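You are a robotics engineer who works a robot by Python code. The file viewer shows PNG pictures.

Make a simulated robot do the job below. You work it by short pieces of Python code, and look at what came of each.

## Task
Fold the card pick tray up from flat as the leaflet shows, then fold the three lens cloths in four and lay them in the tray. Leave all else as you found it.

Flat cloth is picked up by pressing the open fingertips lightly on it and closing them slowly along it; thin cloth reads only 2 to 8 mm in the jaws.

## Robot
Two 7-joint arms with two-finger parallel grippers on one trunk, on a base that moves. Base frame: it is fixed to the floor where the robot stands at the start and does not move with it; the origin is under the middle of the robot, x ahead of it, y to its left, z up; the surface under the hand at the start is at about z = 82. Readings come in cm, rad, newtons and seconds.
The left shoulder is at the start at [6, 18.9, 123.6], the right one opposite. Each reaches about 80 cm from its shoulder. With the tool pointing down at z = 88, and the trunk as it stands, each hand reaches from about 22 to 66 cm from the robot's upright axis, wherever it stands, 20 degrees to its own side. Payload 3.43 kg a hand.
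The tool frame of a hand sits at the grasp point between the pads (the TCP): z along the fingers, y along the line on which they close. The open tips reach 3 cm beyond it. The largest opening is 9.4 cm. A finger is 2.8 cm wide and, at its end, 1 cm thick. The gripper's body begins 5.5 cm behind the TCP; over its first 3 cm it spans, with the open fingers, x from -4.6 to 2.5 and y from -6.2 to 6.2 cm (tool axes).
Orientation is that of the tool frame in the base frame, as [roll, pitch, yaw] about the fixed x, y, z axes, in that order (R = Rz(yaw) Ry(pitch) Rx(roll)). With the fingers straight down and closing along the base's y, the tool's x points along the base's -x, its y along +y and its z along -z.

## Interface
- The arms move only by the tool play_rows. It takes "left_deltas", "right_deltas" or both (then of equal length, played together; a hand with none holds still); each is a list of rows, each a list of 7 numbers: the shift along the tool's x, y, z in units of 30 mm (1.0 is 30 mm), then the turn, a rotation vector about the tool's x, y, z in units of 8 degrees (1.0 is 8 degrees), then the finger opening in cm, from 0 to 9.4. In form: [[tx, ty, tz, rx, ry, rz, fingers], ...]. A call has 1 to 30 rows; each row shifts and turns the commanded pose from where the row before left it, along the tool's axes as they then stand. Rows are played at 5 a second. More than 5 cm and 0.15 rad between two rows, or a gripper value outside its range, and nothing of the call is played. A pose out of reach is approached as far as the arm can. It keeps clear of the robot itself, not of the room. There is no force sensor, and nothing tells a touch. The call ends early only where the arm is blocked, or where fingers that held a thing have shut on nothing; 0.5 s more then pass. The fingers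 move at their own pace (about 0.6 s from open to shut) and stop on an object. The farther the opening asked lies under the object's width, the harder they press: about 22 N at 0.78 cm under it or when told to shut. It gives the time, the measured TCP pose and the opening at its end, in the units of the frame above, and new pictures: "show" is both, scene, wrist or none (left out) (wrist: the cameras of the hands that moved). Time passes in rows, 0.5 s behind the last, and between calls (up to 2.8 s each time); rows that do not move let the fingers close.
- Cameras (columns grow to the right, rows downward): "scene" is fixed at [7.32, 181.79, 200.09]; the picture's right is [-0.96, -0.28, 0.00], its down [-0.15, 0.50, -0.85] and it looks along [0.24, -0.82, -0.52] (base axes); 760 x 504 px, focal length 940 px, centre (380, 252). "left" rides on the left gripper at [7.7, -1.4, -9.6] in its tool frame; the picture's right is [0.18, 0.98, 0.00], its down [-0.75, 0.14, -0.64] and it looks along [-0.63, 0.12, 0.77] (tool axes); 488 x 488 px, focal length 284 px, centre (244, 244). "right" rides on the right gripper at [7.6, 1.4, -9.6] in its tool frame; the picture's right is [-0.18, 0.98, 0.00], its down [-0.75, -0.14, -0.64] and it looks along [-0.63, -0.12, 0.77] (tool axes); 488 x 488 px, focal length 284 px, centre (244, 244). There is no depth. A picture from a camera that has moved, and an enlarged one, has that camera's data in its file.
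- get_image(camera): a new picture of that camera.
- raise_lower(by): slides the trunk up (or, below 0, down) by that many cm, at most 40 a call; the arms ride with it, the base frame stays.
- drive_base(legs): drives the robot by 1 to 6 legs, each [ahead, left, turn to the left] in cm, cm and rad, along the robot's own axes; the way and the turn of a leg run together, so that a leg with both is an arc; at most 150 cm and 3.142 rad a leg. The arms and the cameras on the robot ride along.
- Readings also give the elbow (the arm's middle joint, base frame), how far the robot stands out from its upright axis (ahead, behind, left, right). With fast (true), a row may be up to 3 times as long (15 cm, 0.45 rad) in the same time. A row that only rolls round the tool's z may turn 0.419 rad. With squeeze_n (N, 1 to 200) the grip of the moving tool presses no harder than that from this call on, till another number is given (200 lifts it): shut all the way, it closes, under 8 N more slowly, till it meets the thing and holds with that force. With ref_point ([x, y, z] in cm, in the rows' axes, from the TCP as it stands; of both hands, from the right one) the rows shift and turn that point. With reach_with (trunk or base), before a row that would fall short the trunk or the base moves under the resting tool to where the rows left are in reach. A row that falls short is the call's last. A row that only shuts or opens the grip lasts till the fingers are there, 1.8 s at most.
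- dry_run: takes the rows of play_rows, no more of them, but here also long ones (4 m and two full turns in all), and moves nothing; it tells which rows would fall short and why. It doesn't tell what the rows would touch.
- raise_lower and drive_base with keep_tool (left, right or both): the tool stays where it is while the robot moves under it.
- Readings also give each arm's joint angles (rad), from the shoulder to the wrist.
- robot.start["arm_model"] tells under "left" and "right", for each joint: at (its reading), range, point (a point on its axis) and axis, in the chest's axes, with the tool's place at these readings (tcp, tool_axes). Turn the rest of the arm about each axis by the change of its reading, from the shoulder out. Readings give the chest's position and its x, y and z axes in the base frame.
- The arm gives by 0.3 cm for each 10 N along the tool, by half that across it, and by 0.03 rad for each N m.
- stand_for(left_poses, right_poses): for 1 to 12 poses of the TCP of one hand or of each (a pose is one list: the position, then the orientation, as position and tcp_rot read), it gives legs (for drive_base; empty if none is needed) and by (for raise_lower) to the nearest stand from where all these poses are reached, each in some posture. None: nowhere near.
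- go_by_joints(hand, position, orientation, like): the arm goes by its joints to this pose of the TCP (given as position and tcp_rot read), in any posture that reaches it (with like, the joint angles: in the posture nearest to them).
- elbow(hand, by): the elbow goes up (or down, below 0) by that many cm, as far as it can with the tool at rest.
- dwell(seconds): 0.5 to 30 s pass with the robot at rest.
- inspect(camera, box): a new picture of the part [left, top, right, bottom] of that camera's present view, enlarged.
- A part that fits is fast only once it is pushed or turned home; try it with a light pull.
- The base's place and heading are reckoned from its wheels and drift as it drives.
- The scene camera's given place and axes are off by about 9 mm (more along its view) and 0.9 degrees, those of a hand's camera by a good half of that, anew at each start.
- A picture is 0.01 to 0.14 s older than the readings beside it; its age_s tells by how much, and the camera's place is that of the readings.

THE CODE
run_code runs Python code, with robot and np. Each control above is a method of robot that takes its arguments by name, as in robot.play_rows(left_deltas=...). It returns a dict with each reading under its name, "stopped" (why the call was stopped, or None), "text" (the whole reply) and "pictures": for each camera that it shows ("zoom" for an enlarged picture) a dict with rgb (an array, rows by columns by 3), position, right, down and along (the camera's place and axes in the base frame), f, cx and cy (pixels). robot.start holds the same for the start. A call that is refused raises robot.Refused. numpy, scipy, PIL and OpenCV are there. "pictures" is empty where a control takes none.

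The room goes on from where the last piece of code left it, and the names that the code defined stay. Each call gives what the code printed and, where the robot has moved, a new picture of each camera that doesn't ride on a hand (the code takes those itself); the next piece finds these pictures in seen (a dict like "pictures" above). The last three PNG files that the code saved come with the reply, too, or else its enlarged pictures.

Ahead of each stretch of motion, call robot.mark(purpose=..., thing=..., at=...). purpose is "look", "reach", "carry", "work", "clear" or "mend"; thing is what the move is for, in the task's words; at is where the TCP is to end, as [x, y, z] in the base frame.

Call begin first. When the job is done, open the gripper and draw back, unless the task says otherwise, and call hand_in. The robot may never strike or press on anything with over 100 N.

Request:
begin()

```text
The code runs in /workdir/runs/start0.
time_s: 0.0
left_position: [33.31, 10.25, 97.65]
left_tcp_rot: [3.14, -0.007, 3.14]
left_opening: 9.41
left_joint angles: [-0.307, 0.339, 0.658, 1.969, 0.0, 0.182, 0.307]
left_elbow: [25.49, 12.7, 144.3]
right_position: [32.39, -12.19, 96.54]
right_tcp_rot: [-3.14, -0.009, 3.14]
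right_opening: 9.41
right_joint angles: [-0.25, 0.421, 0.572, 2.07, -0.002, 0.087, 0.253]
right_elbow: [26.99, -13.5, 143.82]
trunk travel left (down, up): [-80.8, 18.2]
robot x, y, heading: [0.15, -0.12, -0.002]
stands out: [38.0, 23.0, 27.0, 27.0]
chest position: [0.16, -0.01, 123.51]
chest axes: [[1.0, 0.0, -0.0014], [0.0, 1.0, 0.0001], [0.0014, -0.0001, 1.0]]
at 0 s; pictures: scene
```

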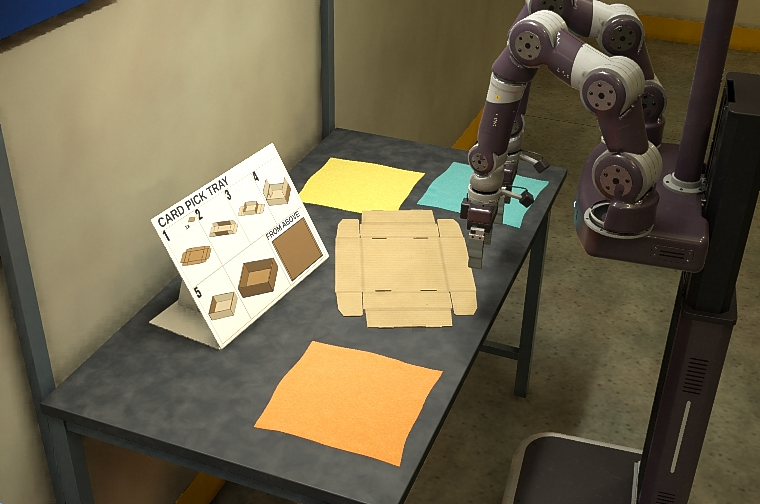

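```python
from PIL import Image
import json
print(robot.start.keys())
print(robot.start['arm_model'])
r=robot.inspect(camera='scene',box=[140,130,340,360])
Image.fromarray(r['pictures']['zoom']['rgb']).save('leaf.png'); print(r['text'], r['pictures']['zoom']['rgb'].shape)
a=robot.get_image(camera='left'); b=robot.get_image(camera='right')
Image.fromarray(np.hstack([a['pictures']['left']['rgb'],b['pictures']['right']['rgb']])).save('hands.png')
r2=robot.inspect(camera='scene',box=[320,190,500,340])
Image.fromarray(r2['pictures']['zoom']['rgb']).save('tray.png')
print({k:v for k,v in r2['pictures']['zoom'].items() if k!='rgb'})
```

```text
dict_keys(['stopped', 'text', 'time_s', 'left_position', 'left_tcp_rot', 'left_opening', 'left_joint angles', 'left_elbow', 'right_position', 'right_tcp_rot', 'right_opening', 'right_joint angles', 'right_elbow', 'trunk travel left (down, up)', 'robot x, y, heading', 'stands out', 'chest position', 'chest axes', 'pictures', 'arm_model'])
{'left': {'at': [-0.3077, 0.33772, 0.65834, 1.96943, -0.00017, 0.18186, 0.30648], 'range': [[-2.25147, 2.25147], [-0.31416, 2.70526], [-0.45379, 1.65806], [0.03491, 2.56563], [-2.86234, 2.86234], [-2.00713, 0.95993], [-3.00197, 3.00197]], 'point': [[5.85, 18.89, -9.95], [5.83, 18.89, 0.05], [10.82, 17.3, 15.03], [25.31, 12.69, 20.77], [30.02, 11.2, 12.87], [33.12, 10.22, -5.24], [33.09, 10.23, -12.24]], 'axis': [[-0.0014, 0.0001, 1.0], [0.3028, 0.953, 0.0004], [0.3028, 0.953, 0.0004], [0.3028, 0.953, 0.0004], [-0.1683, 0.0531, 0.9843], [0.303, 0.953, 0.0004], [0.004, -0.0017, 1.0]], 'slides': [False, False, False, False, False, False, False], 'tcp': [33.04, 10.26, -25.74], 'tool_axes': [[-1.0, 0.0014, 0.004], [0.0014, 1.0, 0.0017], [-0.004, 0.0017, -1.0]]}, 'right': {'at': [-0.25028, 0.4208, 0.57247, 2.06944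, -0.00122, 0.08709, 0.25237], 'range': [[-2.25147, 2.25147], [-0.31416, 2.70526], [-0.45379, 1.65806], [0.03491, 2.56563], [-2.86234, 2.86234], [-2.00713, 0.95993], [-3.00197, 3.00197]], 'point': [[5.85, -18.88, -9.95], [5.83, -18.88, 0.05], [12.1, -17.27, 14.55], [26.81, -13.51, 20.33], [30.83, -12.48, 11.98], [32.26, -12.13, -6.35], [32.21, -12.14, -13.35]], 'axis': [[0.0014, -0.0001, -1.0], [-0.2476, 0.9689, -0.0004], [-0.2476, 0.9689, -0.0004], [-0.2476, 0.9689, -0.0004], [0.0777, 0.0195, -0.9968], [-0.2488, 0.9686, -0.0005], [-0.0066, -0.0022, -1.0]], 'slides': [False, False, False, False, False, False, False], 'tcp': [32.12, -12.17, -26.85], 'tool_axes': [[-1.0, 0.001, 0.0066], [0.001, 1.0, -0.0022], [-0.0066, -0.0022, -1.0]]}}
2.19 times; it has an f, cx and cy of its own (504, 760, 3)
{'position': array([  7.32, 181.79, 200.09]), 'right': array([-0.9595, -0.2818,  0.    ]), 'down': array([-0.1479,  0.5036, -0.8512]), 'along': array([ 0.2399, -0.8166, -0.5249]), 'f': 3160.0, 'cx': 279.2, 'cy': 208.3, 'age_s': 0.038}
at 0 s; pictures: leaf.png, hands.png, tray.png
```

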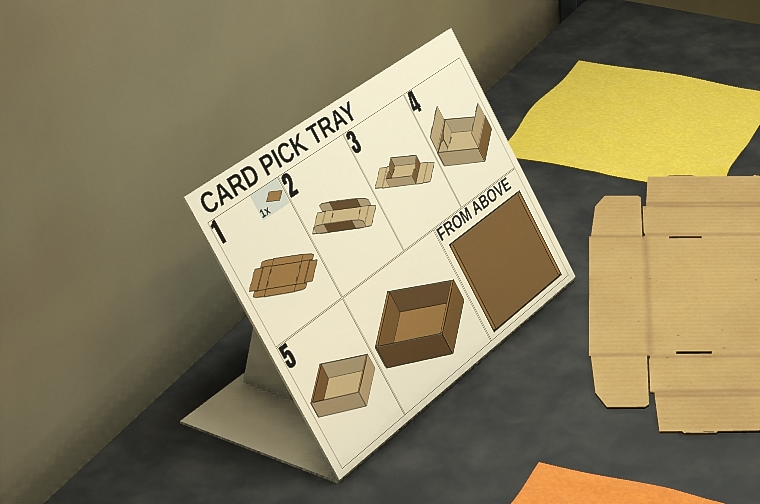

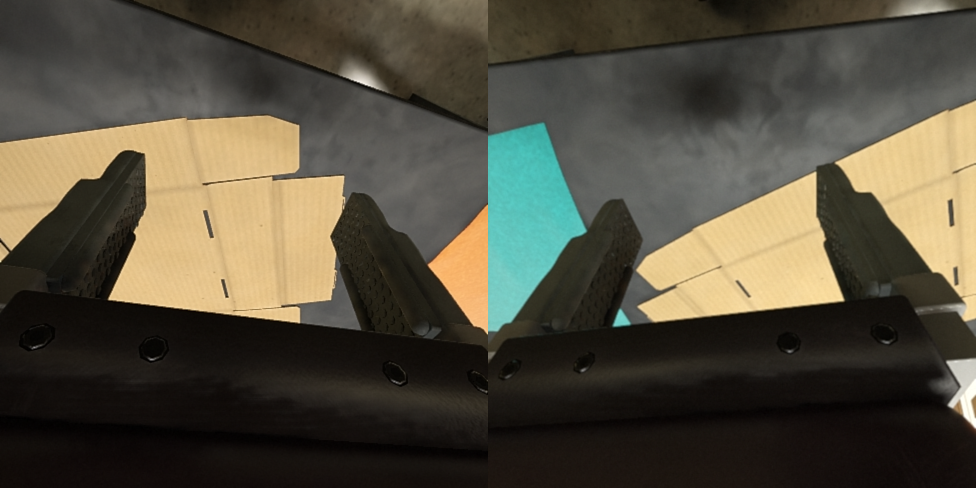

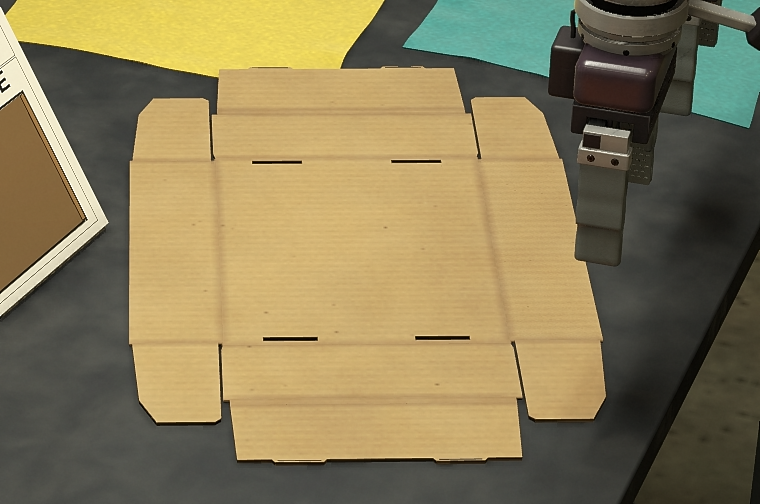

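```python
def zoom(cam,box,name=None):
    r=robot.inspect(camera=cam,box=box)
    p=r['pictures']['zoom']
    if name: Image.fromarray(p['rgb']).save(name)
    return p
zoom('scene',[170,195,250,275],'l1.png');zoom('scene',[225,165,305,235],'l2.png');zoom('scene',[195,245,305,330],'l3.png')
```

```text
at 0 s; pictures: l1.png, l2.png, l3.png
```

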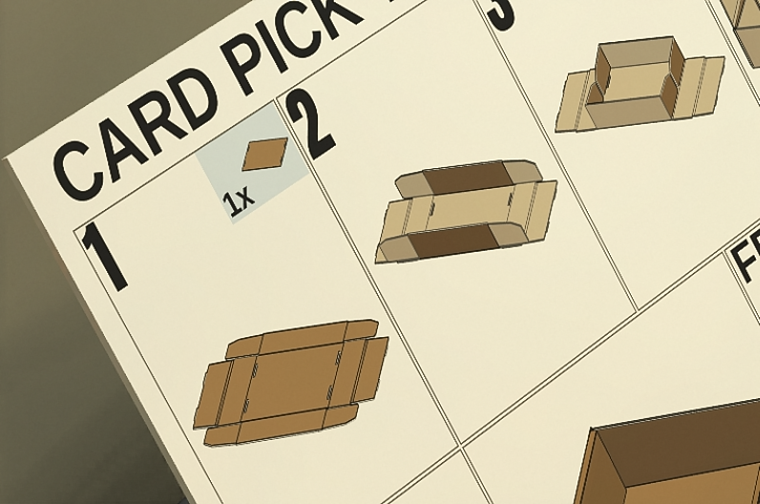

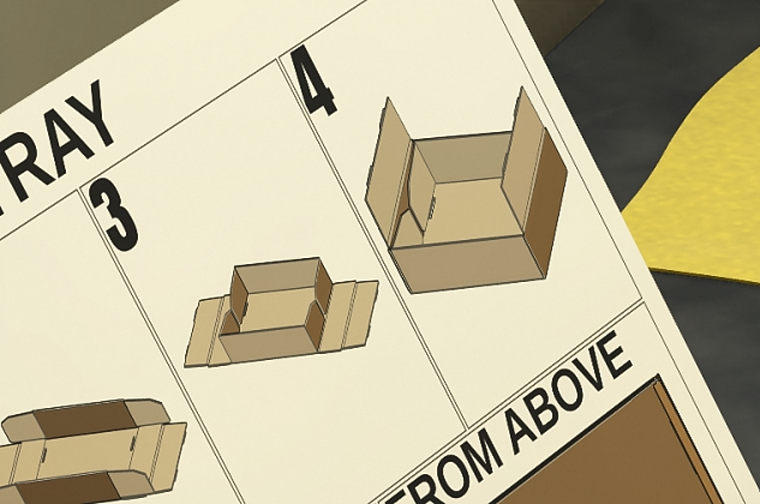

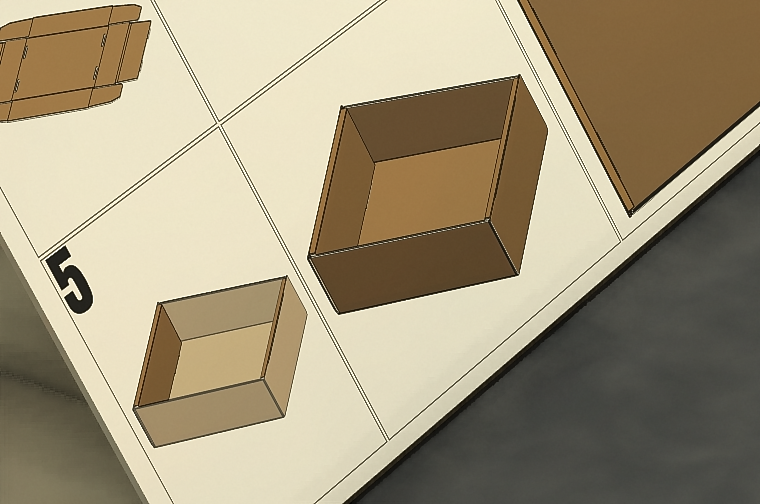

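```python
np.set_printoptions(precision=2,suppress=True,linewidth=160)
def ray(p,u,v):
    d=np.array(p['along'])+np.array(p['right'])*(u-p['cx'])/p['f']+np.array(p['down'])*(v-p['cy'])/p['f']
    return np.array(p['position'],float),d/np.linalg.norm(d)
def bp(p,u,v,z=82.):
    o,d=ray(p,u,v); return o+d*(z-o[2])/d[2]
def proj(p,X):
    d=np.array(X,float)-np.array(p['position'])
    z=d@np.array(p['along'])
    return np.stack([p['cx']+p['f']*(d@np.array(p['right']))/z,p['cy']+p['f']*(d@np.array(p['down']))/z],-1)
import cv2
def ortho(p,x0,x1,y0,y1,z=82.,s=10):
    # image: up = +x, left = +y
    xs=x1-(np.arange(int((x1-x0)*s))+.5)/s; ys=y1-(np.arange(int((y1-y0)*s))+.5)/s
    X,Y=np.meshgrid(xs,ys,indexing='ij')
    uv=proj(p,np.stack([X,Y,np.full_like(X,z)],-1)).astype(np.float32)
    return cv2.remap(p['rgb'],uv[...,0],uv[...,1],cv2.INTER_CUBIC)
def grid(im,x0,x1,y0,y1,s,step=5):
    im=im.copy()
    for x in range(int(np.ceil(x0/step))*step,int(x1)+1,step):
        r=int((x1-x)*s); cv2.line(im,(0,r),(12,r),(255,0,0),1); cv2.putText(im,str(x),(14,r+4),0,0.4,(255,60,60),1)
        for y in range(int(np.ceil(y0/step))*step,int(y1)+1,step):
            c=int((y1-y)*s); cv2.circle(im,(c,r),1,(255,0,0),-1)
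    for y in range(int(np.ceil(y0/step))*step,int(y1)+1,step):
        c=int((y1-y)*s); cv2.putText(im,str(y),(c-8,12),0,0.4,(255,60,60),1)
    return im
S0=robot.start['pictures']['scene']; T0=r2['pictures']['zoom']; L0=a['pictures']['left']; R0=b['pictures']['right']
Image.fromarray(grid(ortho(S0,10,100,-80,80,s=7),10,100,-80,80,7,10)).save('o1.png')
Image.fromarray(grid(ortho(T0,25,70,-30,35,s=15),25,70,-30,35,15)).save('o2.png')
Image.fromarray(np.vstack([grid(ortho(p,15,60,-40,40,s=12),15,60,-40,40,12) for p in (L0,R0)])).save('o3.png')
for p in (L0,R0): print({k:v for k,v in p.items() if k!='rgb'})
```

```text
{'position': array([ 25.74,   8.82, 107.41]), 'right': array([-0.18,  0.98,  0.  ]), 'down': array([0.76, 0.14, 0.64]), 'along': array([ 0.63,  0.12, -0.77]), 'f': 283.5, 'cx': 244.0, 'cy': 244.0, 'age_s': 0.04}
{'position': array([ 24.88, -10.69, 106.13]), 'right': array([ 0.19,  0.98, -0.  ]), 'down': array([ 0.76, -0.14,  0.64]), 'along': array([ 0.62, -0.12, -0.77]), 'f': 283.5, 'cx': 244.0, 'cy': 244.0, 'age_s': 0.034}
at 0 s; pictures: o1.png, o2.png, o3.png
```

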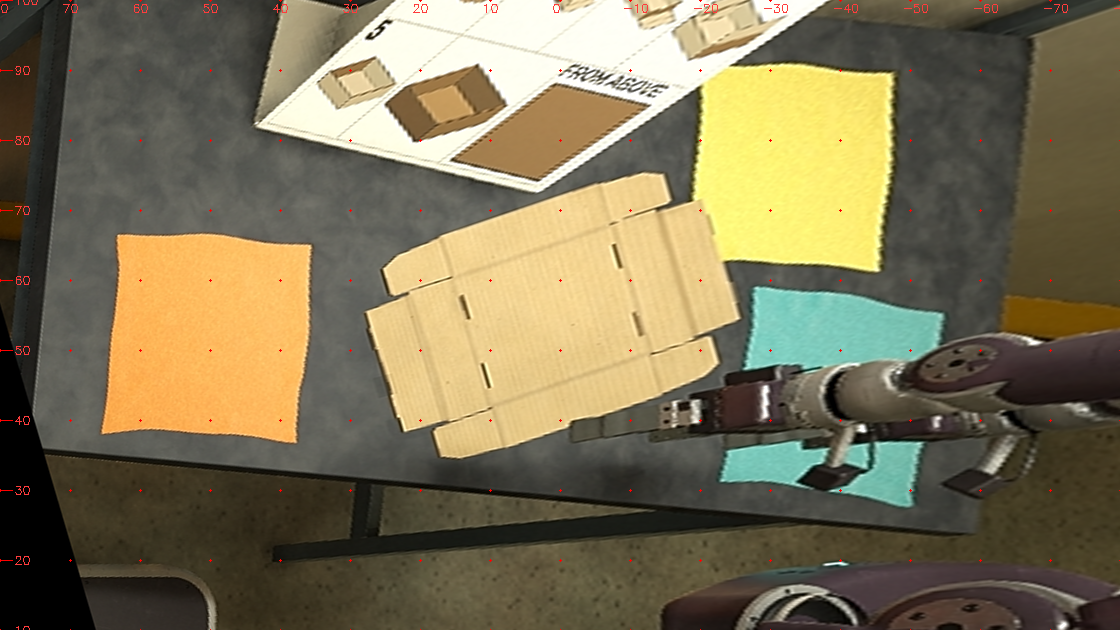

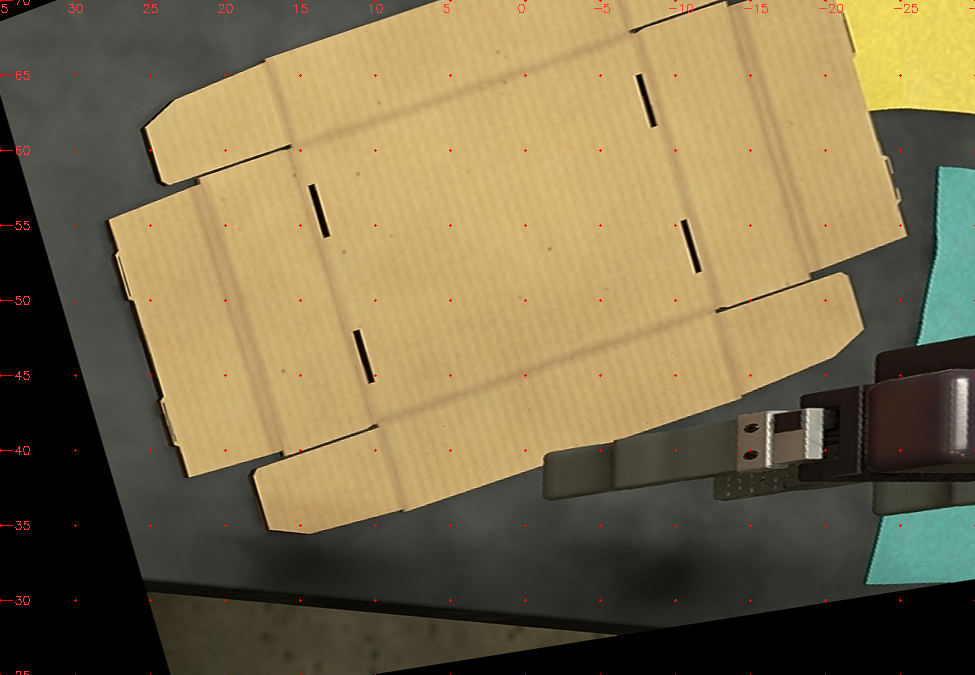

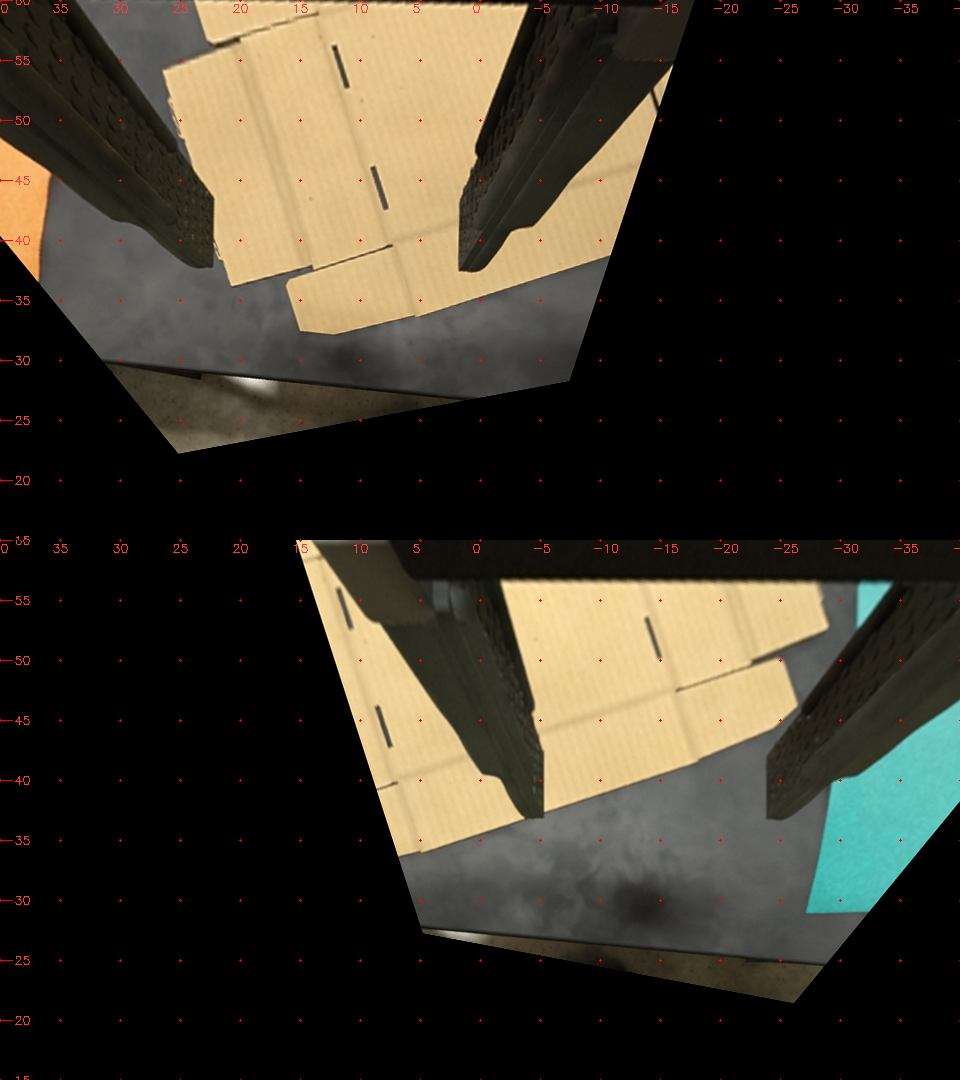

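```python
Z1=zoom('scene',[325,270,415,335],'z1.png');Z2=zoom('scene',[405,270,495,335],'z2.png');Z3=zoom('left',[170,100,360,320],'z3.png')
```

```text
at 0 s; pictures: z1.png, z2.png, z3.png
```

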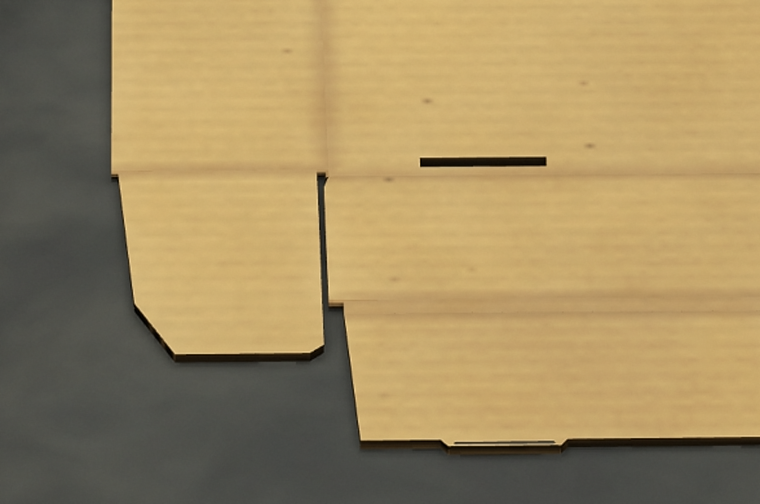

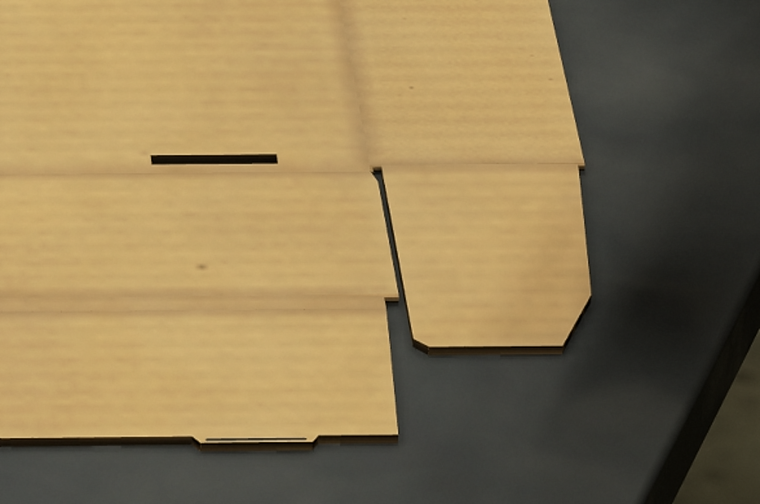

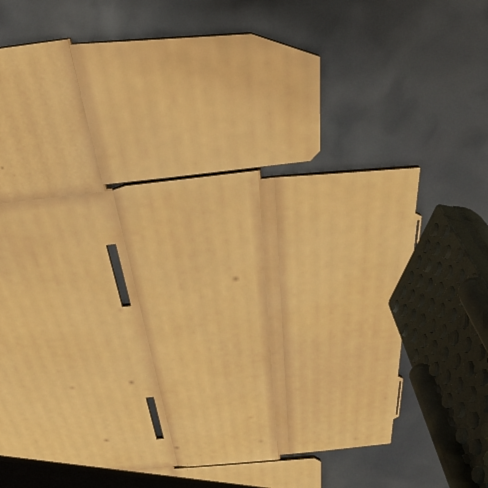

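```python
Z4=zoom('scene',[328,195,408,250],'z4.png');Z5=zoom('scene',[398,195,478,250],'z5.png');Z6=zoom('right',[140,170,330,330],'z6.png')
```

```text
at 0 s; pictures: z4.png, z5.png, z6.png
```

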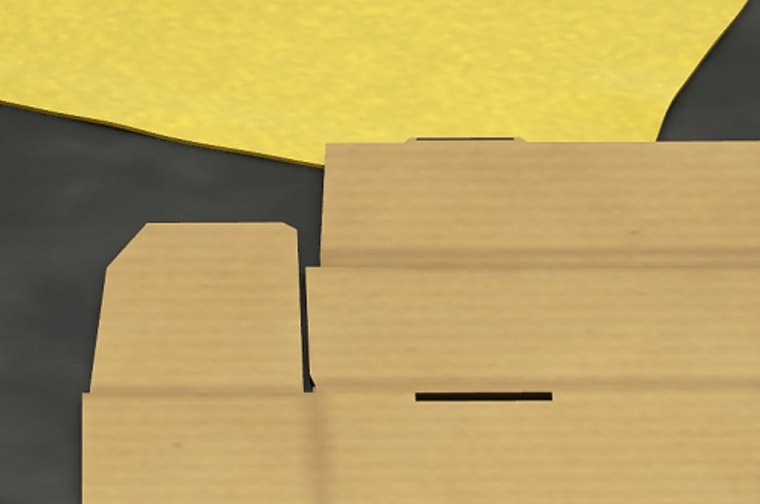

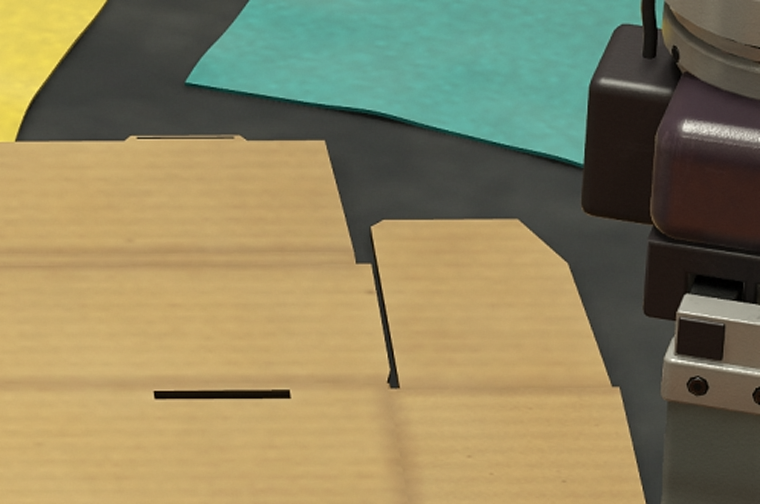

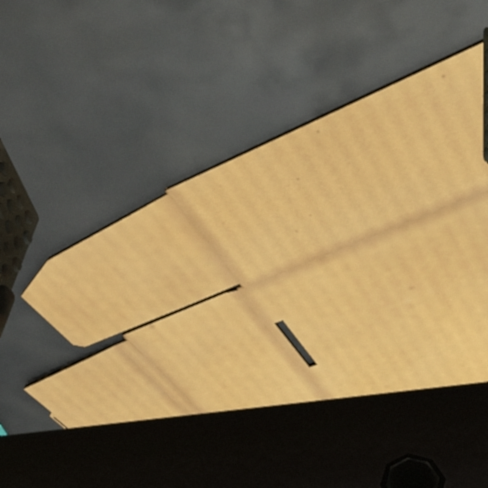

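```python
from scipy.optimize import least_squares
from scipy.spatial.transform import Rotation as Ro
def Rx(a): return Ro.from_rotvec([a,0,0]).as_matrix()
def Ry(a): return Ro.from_rotvec([0,a,0]).as_matrix()
def Rz(a): return Ro.from_rotvec([0,0,a]).as_matrix()
# tray frame: a (x') away from robot, b (y') to the left. sa=+1 far, -1 near ; sb=+1 left, -1 right
P0=dict(cx=53,cy=-1.5,cz=82.3,yaw=0.3,A=9.7,B=12.2,H=6.2,Bw=12.2,ec1=6.5,ec1h=5.6,EL=8.7,eh2=4.2,eh0=0.7,He=6.2,Ae=9.6,Hi=6.5,Ai=9.0,sl0=3.3,sl1=6.8,sb0=11.3,sb1=11.8,
        wN=0.05,wF=0.05,eNL=0.05,eNR=0.05,eFL=.05,eFR=.05,oL=.05,oR=.05,iL=.05,iR=.05)
def wallpt(P,sa,b,h,ang=None):
    t=P['wF' if sa>0 else 'wN'] if ang is None else ang
    return np.array([sa*(P['A']+h*np.cos(t)),b,h*np.sin(t)])
def earpt(P,sa,sb,l,h):
    t=P['wF' if sa>0 else 'wN']; e=P['e'+('F' if sa>0 else 'N')+('L' if sb>0 else 'R')]
    n=np.array([-sa*np.sin(t),0,np.cos(t)])
    return wallpt(P,sa,sb*P['Bw'],h)+l*(np.cos(e)*np.array([0,sb,0])+np.sin(e)*n)
def endpt(P,sb,a,h,l=0):
    s='L' if sb>0 else 'R'; o=P['o'+s]; i=P['i'+s]
    return np.array([a,sb*(P['B']+h*np.cos(o)+l*np.cos(o+i)),h*np.sin(o)+l*np.sin(o+i)])
def W(P,q): return Rz(P['yaw'])@np.array(q,float)+np.array([P['cx'],P['cy'],P['cz']])
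def feat(P,n,sa,sb):
    if n=='wc': return wallpt(P,sa,sb*P['Bw'],P['H'])
    if n=='e1': return earpt(P,sa,sb,P['ec1'],P['ec1h'])
    if n=='e2': return earpt(P,sa,sb,P['EL'],P['eh2'])
    if n=='e3': return earpt(P,sa,sb,P['EL'],P['eh0'])
    if n=='oc': return endpt(P,sb,sa*P['Ae'],P['He'])
    if n=='ic': return endpt(P,sb,sa*P['Ai'],P['He'],P['Hi'])
    if n[0]=='s': return np.array([sa*P['sl'+n[1]],sb*P['sb'+n[2]],0])
obs=[(Z1,'S',1,1,dict(wc=(112,176),e1=(135,304),e2=(175,354),e3=(311,353),s10=(420,157),s00=(546,156),s01=(547,166),s11=(420,166),oc=(329,303),ic=(360,440))),
(Z2,'S',-1,1,dict(s00=(151,155),s10=(276,154),s11=(278,163),s01=(152,164),wc=(585,166),e1=(591,295),e2=(564,346),e3=(428,347),oc=(398,297),ic=(398,435))),
(Z3,'L',-1,1,dict(wc=(70,39),e1=(251,33),e2=(320,57),e3=(320,152),oc=(260,171),ic=(420,168),s10=(106,245),s11=(115,244),s01=(131,305),s00=(122,307))),
(Z3,'L',1,1,dict(ic=(391,443),oc=(281,460),s00=(146,398),s01=(154,397),s11=(163,438),s10=(156,439))),
(Z4,'S',1,-1,dict(wc=(83,393),e1=(107,267),e2=(147,223),e3=(283,222),s11=(416,393),s01=(552,392),s00=(552,400),s10=(416,401),oc=(306,267),ic=(326,143))),
(Z5,'S',-1,-1,dict(s01=(154,391),s11=(289,390),s10=(291,398),s00=(155,399),ic=(325,141),oc=(371,264),e3=(384,220),e2=(518,219),e1=(569,263),wc=(621,387))),
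(Z6,'R',-1,-1,dict(wc=(166,190),e1=(49,259),e2=(21,295),e3=(74,345),s11=(276,323),s10=(283,321),s00=(316,364),s01=(309,366),ic=(24,388),oc=(123,340)))]
Z7=zoom('right',[400,90,488,300],'z7.png'); Z8=zoom('scene',[455,195,510,275],'z8.png')
def corr(p,c):
    q=dict(p); M=np.array([p['right'],p['down'],p['along']]).T
    M2=M@Ro.from_rotvec(c[3:]).as_matrix()
    q['position']=np.array(p['position'])+M@c[:3]; q['right'],q['down'],q['along']=M2.T
    return q
keys=list(P0)
def res(x):
    P=dict(zip(keys,x)); C=dict(zip('SLR',x[len(keys):].reshape(3,6))); r=[]
    for p,c,sa,sb,d in obs:
        q=corr(p,C[c])
        for n,uv in d.items(): r+=list((proj(q,W(P,feat(P,n,sa,sb)))-uv)/1.2)
    r+=list(C['S']/[.9,.9,1.3,.012,.012,.012])+list(C['L']/[.4,.4,.5,.007,.007,.007])+list(C['R']/[.4,.4,.5,.007,.007,.007])
    r+=[(P['cz']-82.3)/.5,(P['A']-P['Ae']-.1)/.1,(P['B']-P['Bw']-.1)/.15,(P['B']-P['sb1']-.35)/.15]
    return np.array(r)
s=least_squares(res,np.r_[[P0[k] for k in keys],np.zeros(18)])
sd=np.sqrt(np.diag(np.linalg.inv(s.jac.T@s.jac)))
P=dict(zip(keys,s.x)); C=dict(zip('SLR',s.x[len(keys):].reshape(3,6)))
print(np.sqrt(np.mean(s.fun**2)))
for k,e in zip(keys,sd): print(k,round(P[k],3),round(e,3))
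print({k:np.round(v,4).tolist() for k,v in C.items()})
for n in ['wc','e2','e3','oc','ic']:
    print(n,[W(P,feat(P,n,sa,sb)) for sa in(-1,1) for sb in (1,-1)])
```

```text
0.5752487911732204
cx 52.534 0.352
cy -1.27 0.318
cz 82.446 0.311
yaw 0.318 0.004
A 9.867 0.117
B 12.207 0.138
H 6.08 0.109
Bw 12.086 0.091
ec1 6.666 0.061
ec1h 5.416 0.108
EL 9.162 0.076
eh2 4.293 0.106
eh0 0.491 0.102
He 6.521 0.122
Ae 9.771 0.061
Hi 6.683 0.065
Ai 9.079 0.057
sl0 3.297 0.023
sl1 6.96 0.043
sb0 11.438 0.086
sb1 11.877 0.089
wN -0.009 0.004
wF -0.01 0.005
eNL 0.005 0.006
eNR 0.0 0.005
eFL 0.008 0.006
eFR 0.005 0.005
oL -0.002 0.007
oR 0.006 0.007
iL 0.008 0.011
iR 0.02 0.011
{'S': [-0.4586, -0.3513, -0.2188, 0.0044, 0.0145, -0.0107], 'L': [-0.244, -0.13, 0.4747, 0.0003, -0.0007, -0.0087], 'R': [0.1676, -0.1055, -0.4495, 0.0026, 0.0038, 0.0001]}
wc [array([33.61,  5.23, 82.39]), array([ 41.16, -17.73,  82.39]), array([63.91, 15.19, 82.39]), array([71.46, -7.77, 82.39])]
e2 [array([32.45, 14.49, 82.46]), array([ 45.72, -25.88,  82.41]), array([59.35, 23.34, 82.47]), array([ 72.62, -17.03,  82.45])]
e3 [array([36.06, 15.68, 82.49]), array([ 49.33, -24.69,  82.45]), array([55.74, 22.15, 82.51]), array([ 69.01, -18.22,  82.49])]
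oc [array([37.4 , 13.47, 82.43]), array([ 49.1 , -22.11,  82.48]), array([55.97, 19.57, 82.43]), array([ 67.67, -16.01,  82.48])]
ic [array([35.97, 20.03, 82.47]), array([ 51.84, -28.24,  82.65]), array([53.22, 25.7 , 82.47]), array([ 69.09, -22.57,  82.65])]
at 0 s; pictures: z7.png, z8.png
```

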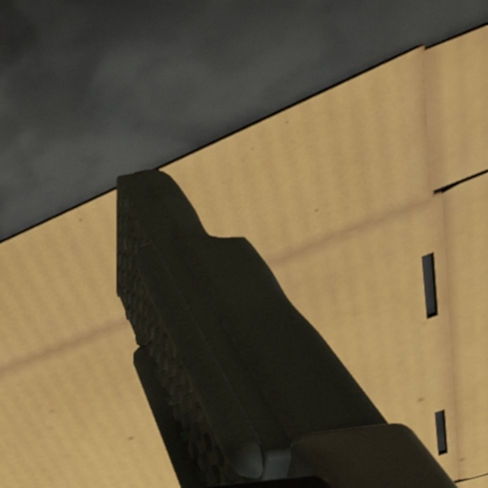

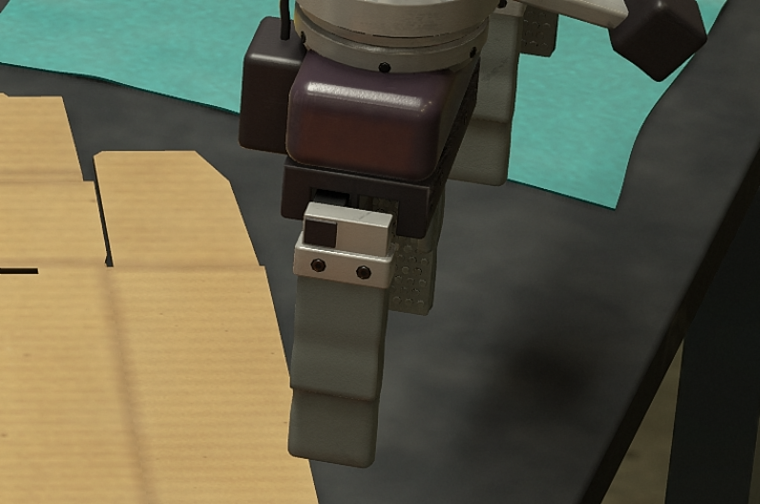

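```python
CS=C['S'].copy()
Sc=corr(S0,CS)
Image.fromarray(grid(ortho(Sc,15,105,-75,80,z=82.15,s=7),15,105,-75,80,7,5)).save('o1.png')
for n,uv in dict(leafR=(329,256),leafL=(221,349),tabNL=(400,503),tabNR=(567,169),tabFR=(336,128),tabFL=(41,404)).items(): print(n,bp(Sc,*uv,82.15))
F1=zoom('left',[95,140,175,250],'f1.png'); F2=zoom('left',[315,180,415,290],'f2.png')
st=robot.start
def RR(rpy): return Ro.from_euler('xyz',rpy).as_matrix()
Rl=RR(st['left_tcp_rot']); pl=np.array(st['left_position'])
for q in [(1.4,5.7,3),(-1.4,5.7,3),(1.4,4.7,3),(-1.4,4.7,3)]:
    print(q,proj(corr(Z8,CS),pl+Rl@q),proj(F2,pl+Rl@q),proj(F1,pl+Rl@(np.array(q)*[1,-1,1])))
```

```text
leafR [70.39  0.47 82.15]
leafL [79.9  41.68 82.15]
tabNL [33.74 71.86 82.15]
tabNR [ 20.98 -64.57  82.15]
tabFR [ 92.3  -71.23  82.15]
tabFL [105.25  67.43  82.15]
(1.4, 5.7, 3) [356.82 480.39] [212.76  69.59] [214.92  72.17]
(-1.4, 5.7, 3) [274.2  467.25] [118.08 255.58] [232.2  295.85]
(1.4, 4.7, 3) [362.52 465.06] [131.15  55.57] [312.6   88.95]
(-1.4, 4.7, 3) [280.21 452.02] [ 44.69 244.47] [318.26 308.89]
at 0 s; pictures: o1.png, f1.png, f2.png
```

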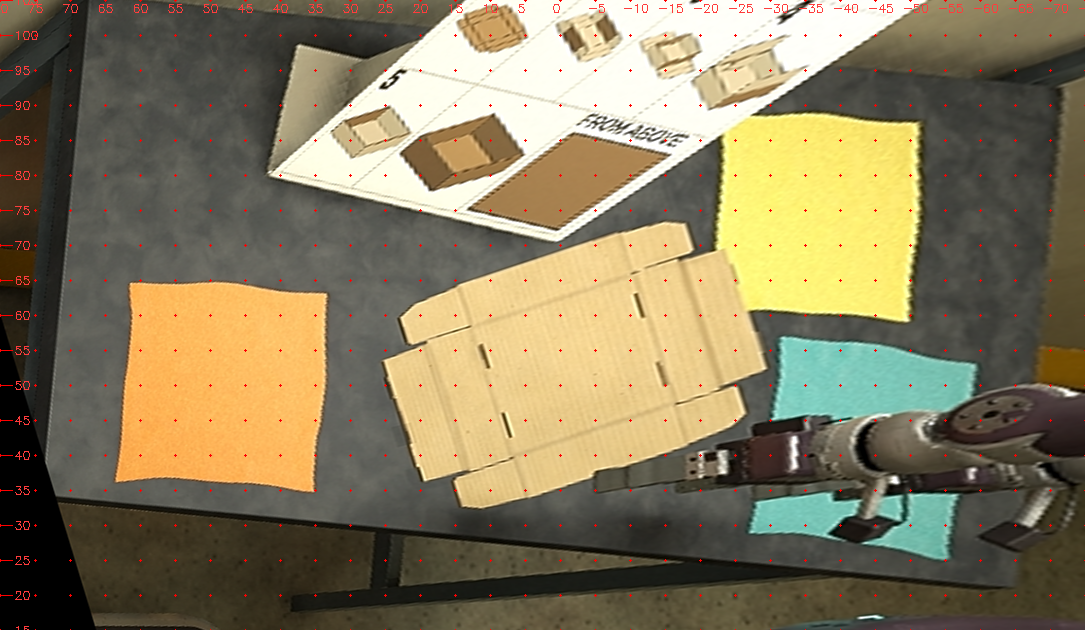

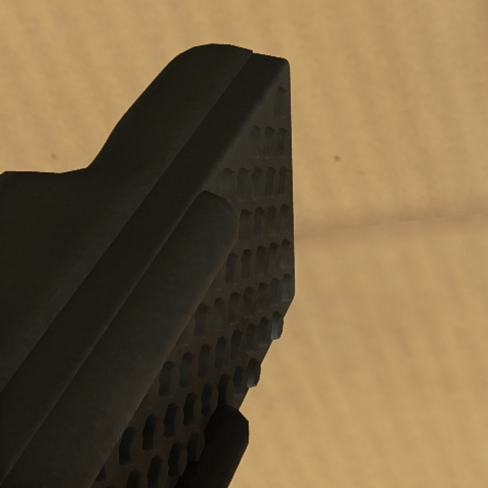

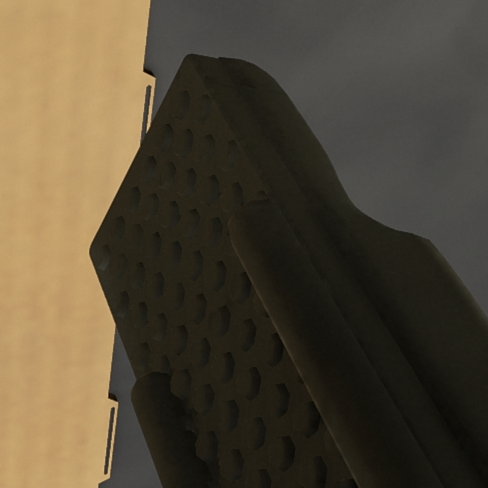

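```python
F3=zoom('right',[90,185,180,285],'f3.png'); F4=zoom('right',[305,150,395,250],'f4.png')
```

```text
at 0 s; pictures: f3.png, f4.png
```

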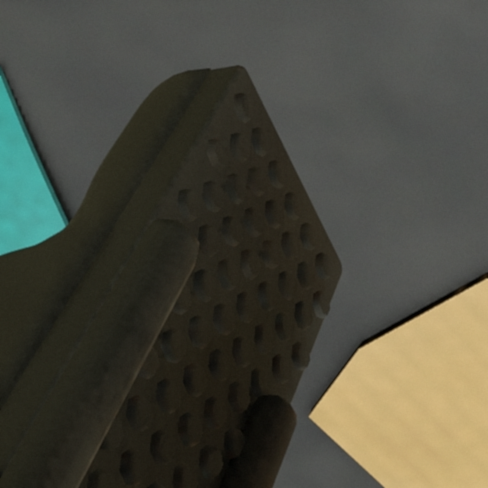

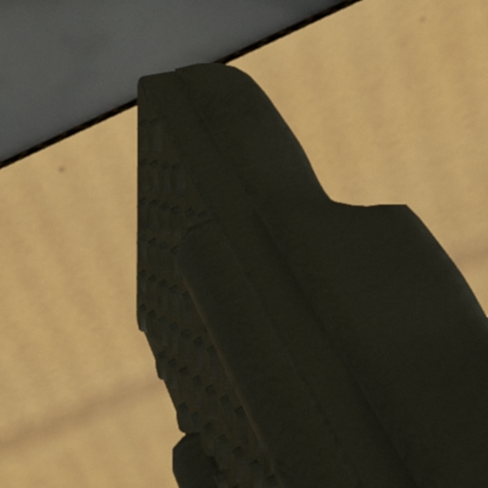

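```python
Rr=RR(st['right_tcp_rot']); pr=np.array(st['right_position'])
padobs=[(F1,'L',(1,-1),(290,59)),(F1,'L',(-1,-1),(295,301)),(F2,'L',(1,1),(187,53)),(F2,'L',(-1,1),(88,251)),
        (F3,'R',(1,-1),(244,64)),(F3,'R',(-1,-1),(343,269)),(F4,'R',(1,1),(138,77)),(F4,'R',(-1,1),(137,326))]
obs2=obs+[(Z7,'R',-1,1,dict(wc=(423,46),s10=(422,254),s11=(433,253),s01=(437,316),s00=(427,318))),(Z7,'R',1,1,dict(s00=(435,412),s01=(443,410),s11=(446,452),s10=(438,454)))]
def res2(x):
    P=dict(zip(keys,x)); n=len(keys); C=dict(zip('SLR',x[n:n+18].reshape(3,6))); r=[]
    tz,hw,ho=x[n+18:n+21]; off=dict(L=x[n+21:n+24],R=x[n+24:n+27])
    for p,c,sa,sb,d in obs2:
        q=corr(p,C[c])
        for nn,uv in d.items(): r+=list((proj(q,W(P,feat(P,nn,sa,sb))-off.get(c,0))-uv)/1.2)
    for p,c,(sx,sy),uv in padobs:
        R_,p_=(Rl,pl) if c=='L' else (Rr,pr)
        r+=list((proj(corr(p,C[c]),p_+R_@[sx*hw,sy*ho,tz])-uv)/3)
    for sx,uv in ((-1,(288,457)),(1,(374,468))):
        r+=list((proj(corr(Z8,C['S']),pl+off['L']+Rl@[sx*1.4,5.6,tz])-uv)/3)
    r+=list(C['S']/[.6,.6,1.1,.012,.012,.012])+list(C['L']/[.3,.3,.4,.006,.006,.006])+list(C['R']/[.3,.3,.4,.006,.006,.006])
    r+=[(P['cz']-82.3)/.5,(P['A']-P['Ae']-.1)/.1,(P['B']-P['Bw']-.1)/.15,(P['B']-P['sb1']-.35)/.15,(tz-2.8)/.5,(hw-1.4)/.1,(ho-4.7)/.1]+list(off['L']/.2)+list(off['R']/.2)
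    return np.array(r)
s2=least_squares(res2,np.r_[s.x,3,1.4,4.7,np.zeros(6)])
sd=np.sqrt(np.diag(np.linalg.inv(s2.jac.T@s2.jac)))
n=len(keys);P=dict(zip(keys,s2.x)); C=dict(zip('SLR',s2.x[n:n+18].reshape(3,6)))
print(np.sqrt(np.mean(s2.fun**2)))
print({k:(round(P[k],3),round(e,2)) for k,e in zip(keys,sd)})
print({k:np.round(v,4).tolist() for k,v in C.items()}); print(s2.x[n+18:],sd[n+18:]); print(s2.fun[-60:])
```

```text
0.6429388839917819
{'cx': (np.float64(52.85), np.float64(0.18)), 'cy': (np.float64(-1.046), np.float64(0.15)), 'cz': (np.float64(82.447), np.float64(0.24)), 'yaw': (np.float64(0.321), np.float64(0.0)), 'A': (np.float64(9.854), np.float64(0.11)), 'B': (np.float64(12.207), np.float64(0.12)), 'H': (np.float64(6.067), np.float64(0.11)), 'Bw': (np.float64(12.081), np.float64(0.06)), 'ec1': (np.float64(6.666), np.float64(0.05)), 'ec1h': (np.float64(5.407), np.float64(0.11)), 'EL': (np.float64(9.158), np.float64(0.06)), 'eh2': (np.float64(4.286), np.float64(0.1)), 'eh0': (np.float64(0.49), np.float64(0.1)), 'He': (np.float64(6.52), np.float64(0.12)), 'Ae': (np.float64(9.758), np.float64(0.05)), 'Hi': (np.float64(6.672), np.float64(0.06)), 'Ai': (np.float64(9.067), np.float64(0.04)), 'sl0': (np.float64(3.294), np.float64(0.02)), 'sl1': (np.float64(6.951), np.float64(0.03)), 'sb0': (np.float64(11.467), np.float64(0.06)), 'sb1': (np.float64(11.883), np.float64(0.06)), 'wN': (np.float64(-0.01), np.float64(0.0)), 'wF': (np.float64(-0.01), np.float64(0.0)), 'eNL': (np.float64(0.004), np.float64(0.0)), 'eNR': (np.float64(0.003), np.float64(0.0)), 'eFL': (np.float64(0.006), np.float64(0.0)), 'eFR': (np.float64(0.007), np.float64(0.0)), 'oL': (np.float64(-0.003), np.float64(0.01)), 'oR': (np.float64(0.007), np.float64(0.01)), 'iL': (np.float64(0.008), np.float64(0.01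)), 'iR': (np.float64(0.02), np.float64(0.01))}
{'S': [-0.1023, 0.0335, -0.0368, 0.0058, 0.0113, -0.0126], 'L': [-0.1828, 0.1343, 0.7937, -0.0024, 0.0021, -0.011], 'R': [0.4349, 0.0646, -0.22, 0.0023, 0.0028, -0.002]}
[ 2.6   1.4   4.75 -0.12 -0.02 -0.05  0.11  0.01  0.02] [0.21 0.02 0.04 0.14 0.15 0.15 0.15 0.16 0.15]
[ 0.59 -0.7  -0.07  0.36 -0.82  0.38  0.6  -0.25  1.08 -0.07  0.02  0.5  -0.6   0.19 -0.4  -0.63  0.85 -0.54  0.51  0.75  1.55  0.13  0.1  -0.15 -2.16  0.06
 -0.71 -1.02  0.04 -0.17  0.06 -0.03  0.48  0.94 -1.05 -0.61  0.45  1.98 -0.39  0.35 -1.84  1.45  0.22 -0.55  0.39  0.46 -0.33  0.29 -0.05  0.17 -0.17 -0.4
 -0.03  0.5  -0.62 -0.1  -0.23  0.57  0.07  0.12]
at 0 s; pictures: none, as the robot has not moved
```

```python
from scipy.spatial.transform import Slerp
D=np.pi/180; TZ=2.55
CS=C['S'].copy(); CC={'scene':C['S'].copy(),'left':C['L'].copy(),'right':C['R'].copy()}
RD=np.diag([-1.,1,-1])
def ori(yaw,lean=(0,0)):
    # yaw about vertical from the start pose; lean = (toward +x, toward +y) of the hand's top, degrees
    l=np.array(lean,float)*D
    return Ro.from_rotvec([-l[1],l[0],0]).as_matrix()@Rz(yaw*D)@RD
cmd={h:[np.array(st[h+'_position'],float),RR(st[h+'_tcp_rot']),9.4] for h in('left','right')}
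last=st
def ang(A,B): return np.linalg.norm(Ro.from_matrix(A.T@B).as_rotvec())
def slerp(A,B,t): return A@Ro.from_rotvec(t*Ro.from_matrix(A.T@B).as_rotvec()).as_matrix()
def mix(a,b,t): return [a[0]*(1-t)+b[0]*t,slerp(a[1],b[1],t),a[2]*(1-t)+b[2]*t]
def path(start,wps,v=3.5,w=0.135,rnd=2.5,n=None,ease=True):
    pts=[start]
    for q in wps:
        q=list(q)+[None]*(3-len(q))
        pts.append([np.array(q[0],float) if q[0] is not None else pts[-1][0],q[1] if q[1] is not None else pts[-1][1],q[2] if q[2] is not None else pts[-1][2]])
    dense=[pts[0]]
    for i in range(1,len(pts)):
        if i<len(pts)-1 and rnd>0:
            a,b,c=pts[i-1:i+2]
            ta=min(.5,rnd/max(1e-6,np.linalg.norm(b[0]-a[0]))); tc=min(.5,rnd/max(1e-6,np.linalg.norm(c[0]-b[0])))
            A=mix(b,a,ta);B=mix(b,c,tc); dense.append(A)
            for t in np.linspace(0,1,9)[1:]: dense.append(mix(mix(A,b,t),mix(b,B,t),t))
        else: dense.append(pts[i])
    c=np.r_[0,np.cumsum([max(np.linalg.norm(b[0]-a[0])/v,ang(a[1],b[1])/w,abs(b[2]-a[2])/2.5,1e-9) for a,b in zip(dense,dense[1:])])]
    N=max(1,int(np.ceil(c[-1]+(1 if ease else 0)-1e-6)))
    if n: N=max(N,n)
    wt=np.ones(N)
    if ease and N>2: wt[0]=wt[-1]=.5
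    ss=np.cumsum(wt)/wt.sum()*c[-1]; out=[]
    for s_ in ss:
        i=min(len(c)-2,max(0,np.searchsorted(c,s_)-1)); out.append(mix(dense[i],dense[i+1],min(1,(s_-c[i])/(c[i+1]-c[i]))))
    return out
def torows(start,poses):
    rows=[];a=start
    for b in poses:
        rows.append([float(x) for x in np.r_[a[1].T@(b[0]-a[0])/3,Ro.from_matrix(a[1].T@b[1]).as_rotvec()/(8*D),np.clip(b[2],0,9.4)]]); a=b
    return rows
def meas(h): return [np.array(last[h+'_position'],float),RR(last[h+'_tcp_rot']),last[h+'_opening']]
def report():
    for h in('left','right'):
        m=meas(h); print(h,'at',m[0],'meas-cmd',m[0]-cmd[h][0],'rot err deg',Ro.from_matrix(m[1]@cmd[h][1].T).as_rotvec()/D,'open',m[2],'q',np.array(last[h+'_joint angles']))
    print('t',last['time_s'],'chest',last['chest position'])
def pad(L,R):
    n=max(len(L or []),len(R or [])); d={}
    for h,p in(('left',L),('right',R)):
        if p: d[h]=list(p)+[p[-1]]*(n-len(p))
    return n,d
def dry(L=None,R=None):
    n,d=pad(L,R)
    idx=list(range(n)) if n<=30 else sorted(set(np.linspace(0,n-1,30).round().astype(int)))
    r=robot.dry_run(**{h+'_deltas':torows(cmd[h],[p[i] for i in idx]) for h,p in d.items()}); print(n,'rows:',r['text'][:700]); return r
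def play(L=None,R=None,quiet=False,**kw):
    global last
    n,d=pad(L,R); k=int(np.ceil(n/30)); cuts=np.linspace(0,n,k+1).round().astype(int)
    for i,j in zip(cuts,cuts[1:]):
        r=robot.play_rows(**{h+'_deltas':torows(cmd[h],p[i:j]) for h,p in d.items()},show='none',**kw); last=r
        for h,p in d.items(): cmd[h]=list(p[j-1])
        if r['stopped']:
            print('STOPPED',r['stopped'],r['text']); report(); return False
    if not quiet: report()
    return True
def pic(cam,box=None,name=None):
    p=robot.get_image(camera=cam)['pictures'][cam] if box is None else robot.inspect(camera=cam,box=[int(x) for x in box])['pictures']['zoom']
    p=corr(p,CC[cam])
    if name: Image.fromarray(p['rgb']).save(name)
    return p
def hands(name='hands.png'):
    global PL,PR
    PL=pic('left');PR=pic('right'); Image.fromarray(np.hstack([PL['rgb'],PR['rgb']])).save(name)
def mark(purpose,thing,at): robot.mark(purpose=purpose,thing=thing,at=[float(round(x,1)) for x in at])
def TW(T,a,b,z): return np.r_[np.array(T[:2])+Rz(T[2]*D)[:2,:2]@[a,b],z]
def TO(T,yaw,lean=(0,0)): return Rz(T[2]*D)@ori(yaw,lean)
T0_=(52.85,-1.05,18.4); T1=(47,1,0)
Rh=TO(T0_,90,(0,-15))
hold0=TW(T0_,0,-5.5,85.2)
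Rp=path(cmd['right'],[(hold0+[0,0,4],Rh,6.),(hold0+[0,0,0.8],)])
Lp=path(cmd['left'],[(TW(T1,-12.3,9,93),TO(T1,-90),9.4)],n=len(Rp))
r=dry(Lp,Rp); print(r.keys())
r=dry(Lp+path(Lp[-1],[(TW(T1,-12.3,6,85),)]),Rp+path(Rp[-1],[(TW(T1,0,-5.5,85.2),TO(T1,90,(0,-15)))]))
```

```text
16 rows: every row is in reach
dict_keys(['stopped', 'text', 'every row is in reach', 'pictures'])
20 rows: every row is in reach
at 0 s; pictures: scene
```

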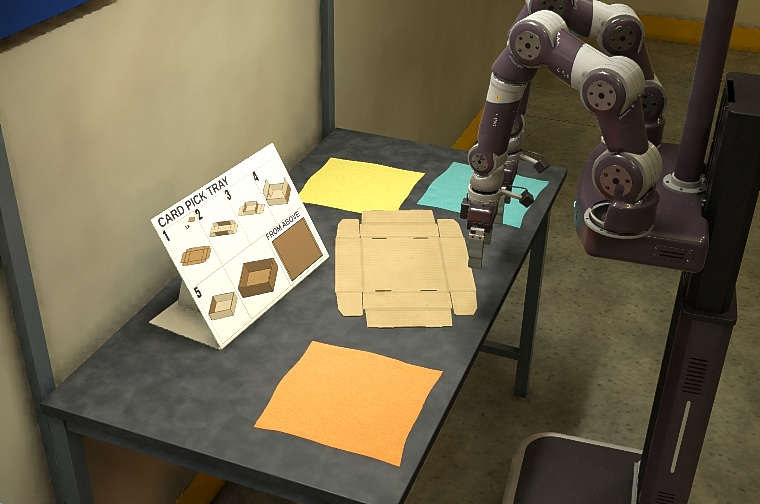

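```python
mark('reach','card pick tray',hold0)
play(Lp,Rp); hands()
```

```text
left at [34.61 10.03 93.11] meas-cmd [-0.09  0.03  0.11] rot err deg [ 0.17  0.21 -0.1 ] open 9.41 q [-0.3   0.52  0.65  1.88 -0.03  0.09 -1.24]
right at [54.51 -6.28 86.09] meas-cmd [-0.08 -0.01  0.09] rot err deg [-0.13  0.05 -0.05] open 6.0 q [-0.15  1.19  0.5   0.73  0.36  0.8  -2.  ]
t 4.4 chest [0.25, -0.01, 123.51]
at 4 s; pictures: scene, hands.png
```

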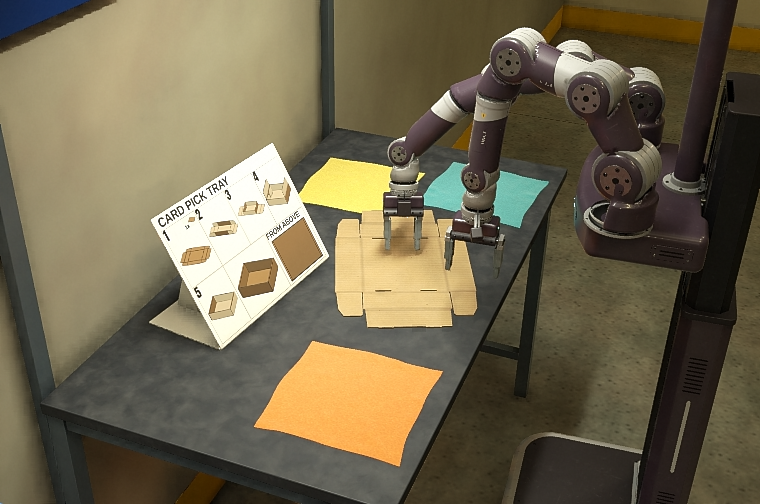

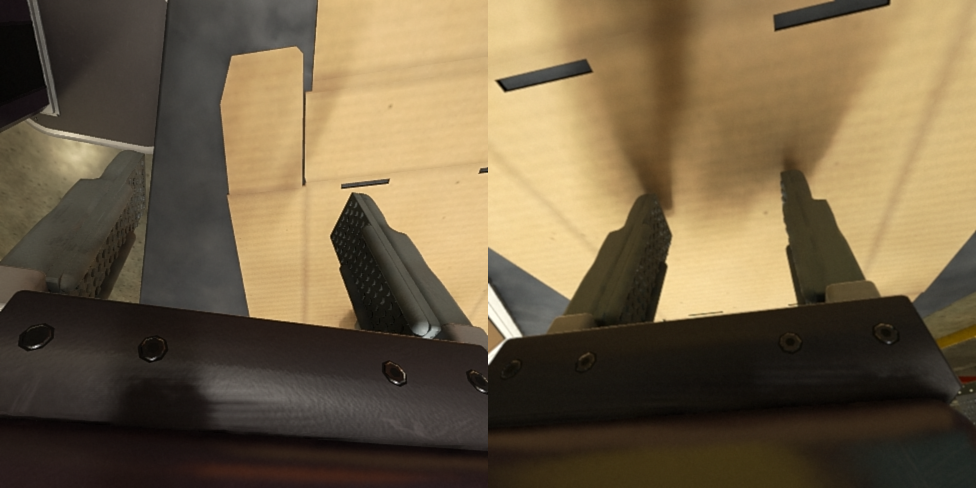

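```python
def toT(T,X): return np.r_[Rz(-T[2]*D)[:2,:2]@(np.array(X[:2])-T[:2]),X[2]]
for uv in [(8,79),(99,59),(105,71),(17,92),(287,30),(402,4)]: print(toT(T0_,bp(PR,*uv,82.45)))
for z in (85.3,84.9):
    play(R=path(cmd['right'],[(np.r_[hold0[:2],z],)],v=.5,ease=False))
```

```text
[  6.75 -12.05  82.45]
[  3.26 -12.01  82.45]
[  3.27 -11.63  82.45]
[  6.81 -11.6   82.45]
[ -3.19 -11.61  82.45]
[ -6.8  -11.6   82.45]
left at [34.64 10.03 93.1 ] meas-cmd [-0.06  0.03  0.1 ] rot err deg [0.17 0.21 0.01] open 9.41 q [-0.3   0.52  0.65  1.88 -0.03  0.09 -1.24]
right at [54.5  -6.26 85.38] meas-cmd [-0.09  0.01  0.08] rot err deg [-0.13  0.05 -0.05] open 6.0 q [-0.15  1.22  0.49  0.71  0.36  0.8  -2.  ]
t 5.1 chest [0.28, -0.02, 123.5]
left at [34.54 10.05 93.12] meas-cmd [-0.16  0.05  0.12] rot err deg [0.17 0.21 0.01] open 9.41 q [-0.3   0.52  0.65  1.88 -0.03  0.09 -1.24]
right at [54.51 -6.25 85.28] meas-cmd [-0.08  0.02  0.38] rot err deg [-0.16  0.16 -0.14] open 6.02 q [-0.15  1.23  0.49  0.7   0.36  0.8  -2.  ]
t 5.6 chest [0.15, 0.01, 123.54]
at 6 s; pictures: scene
```

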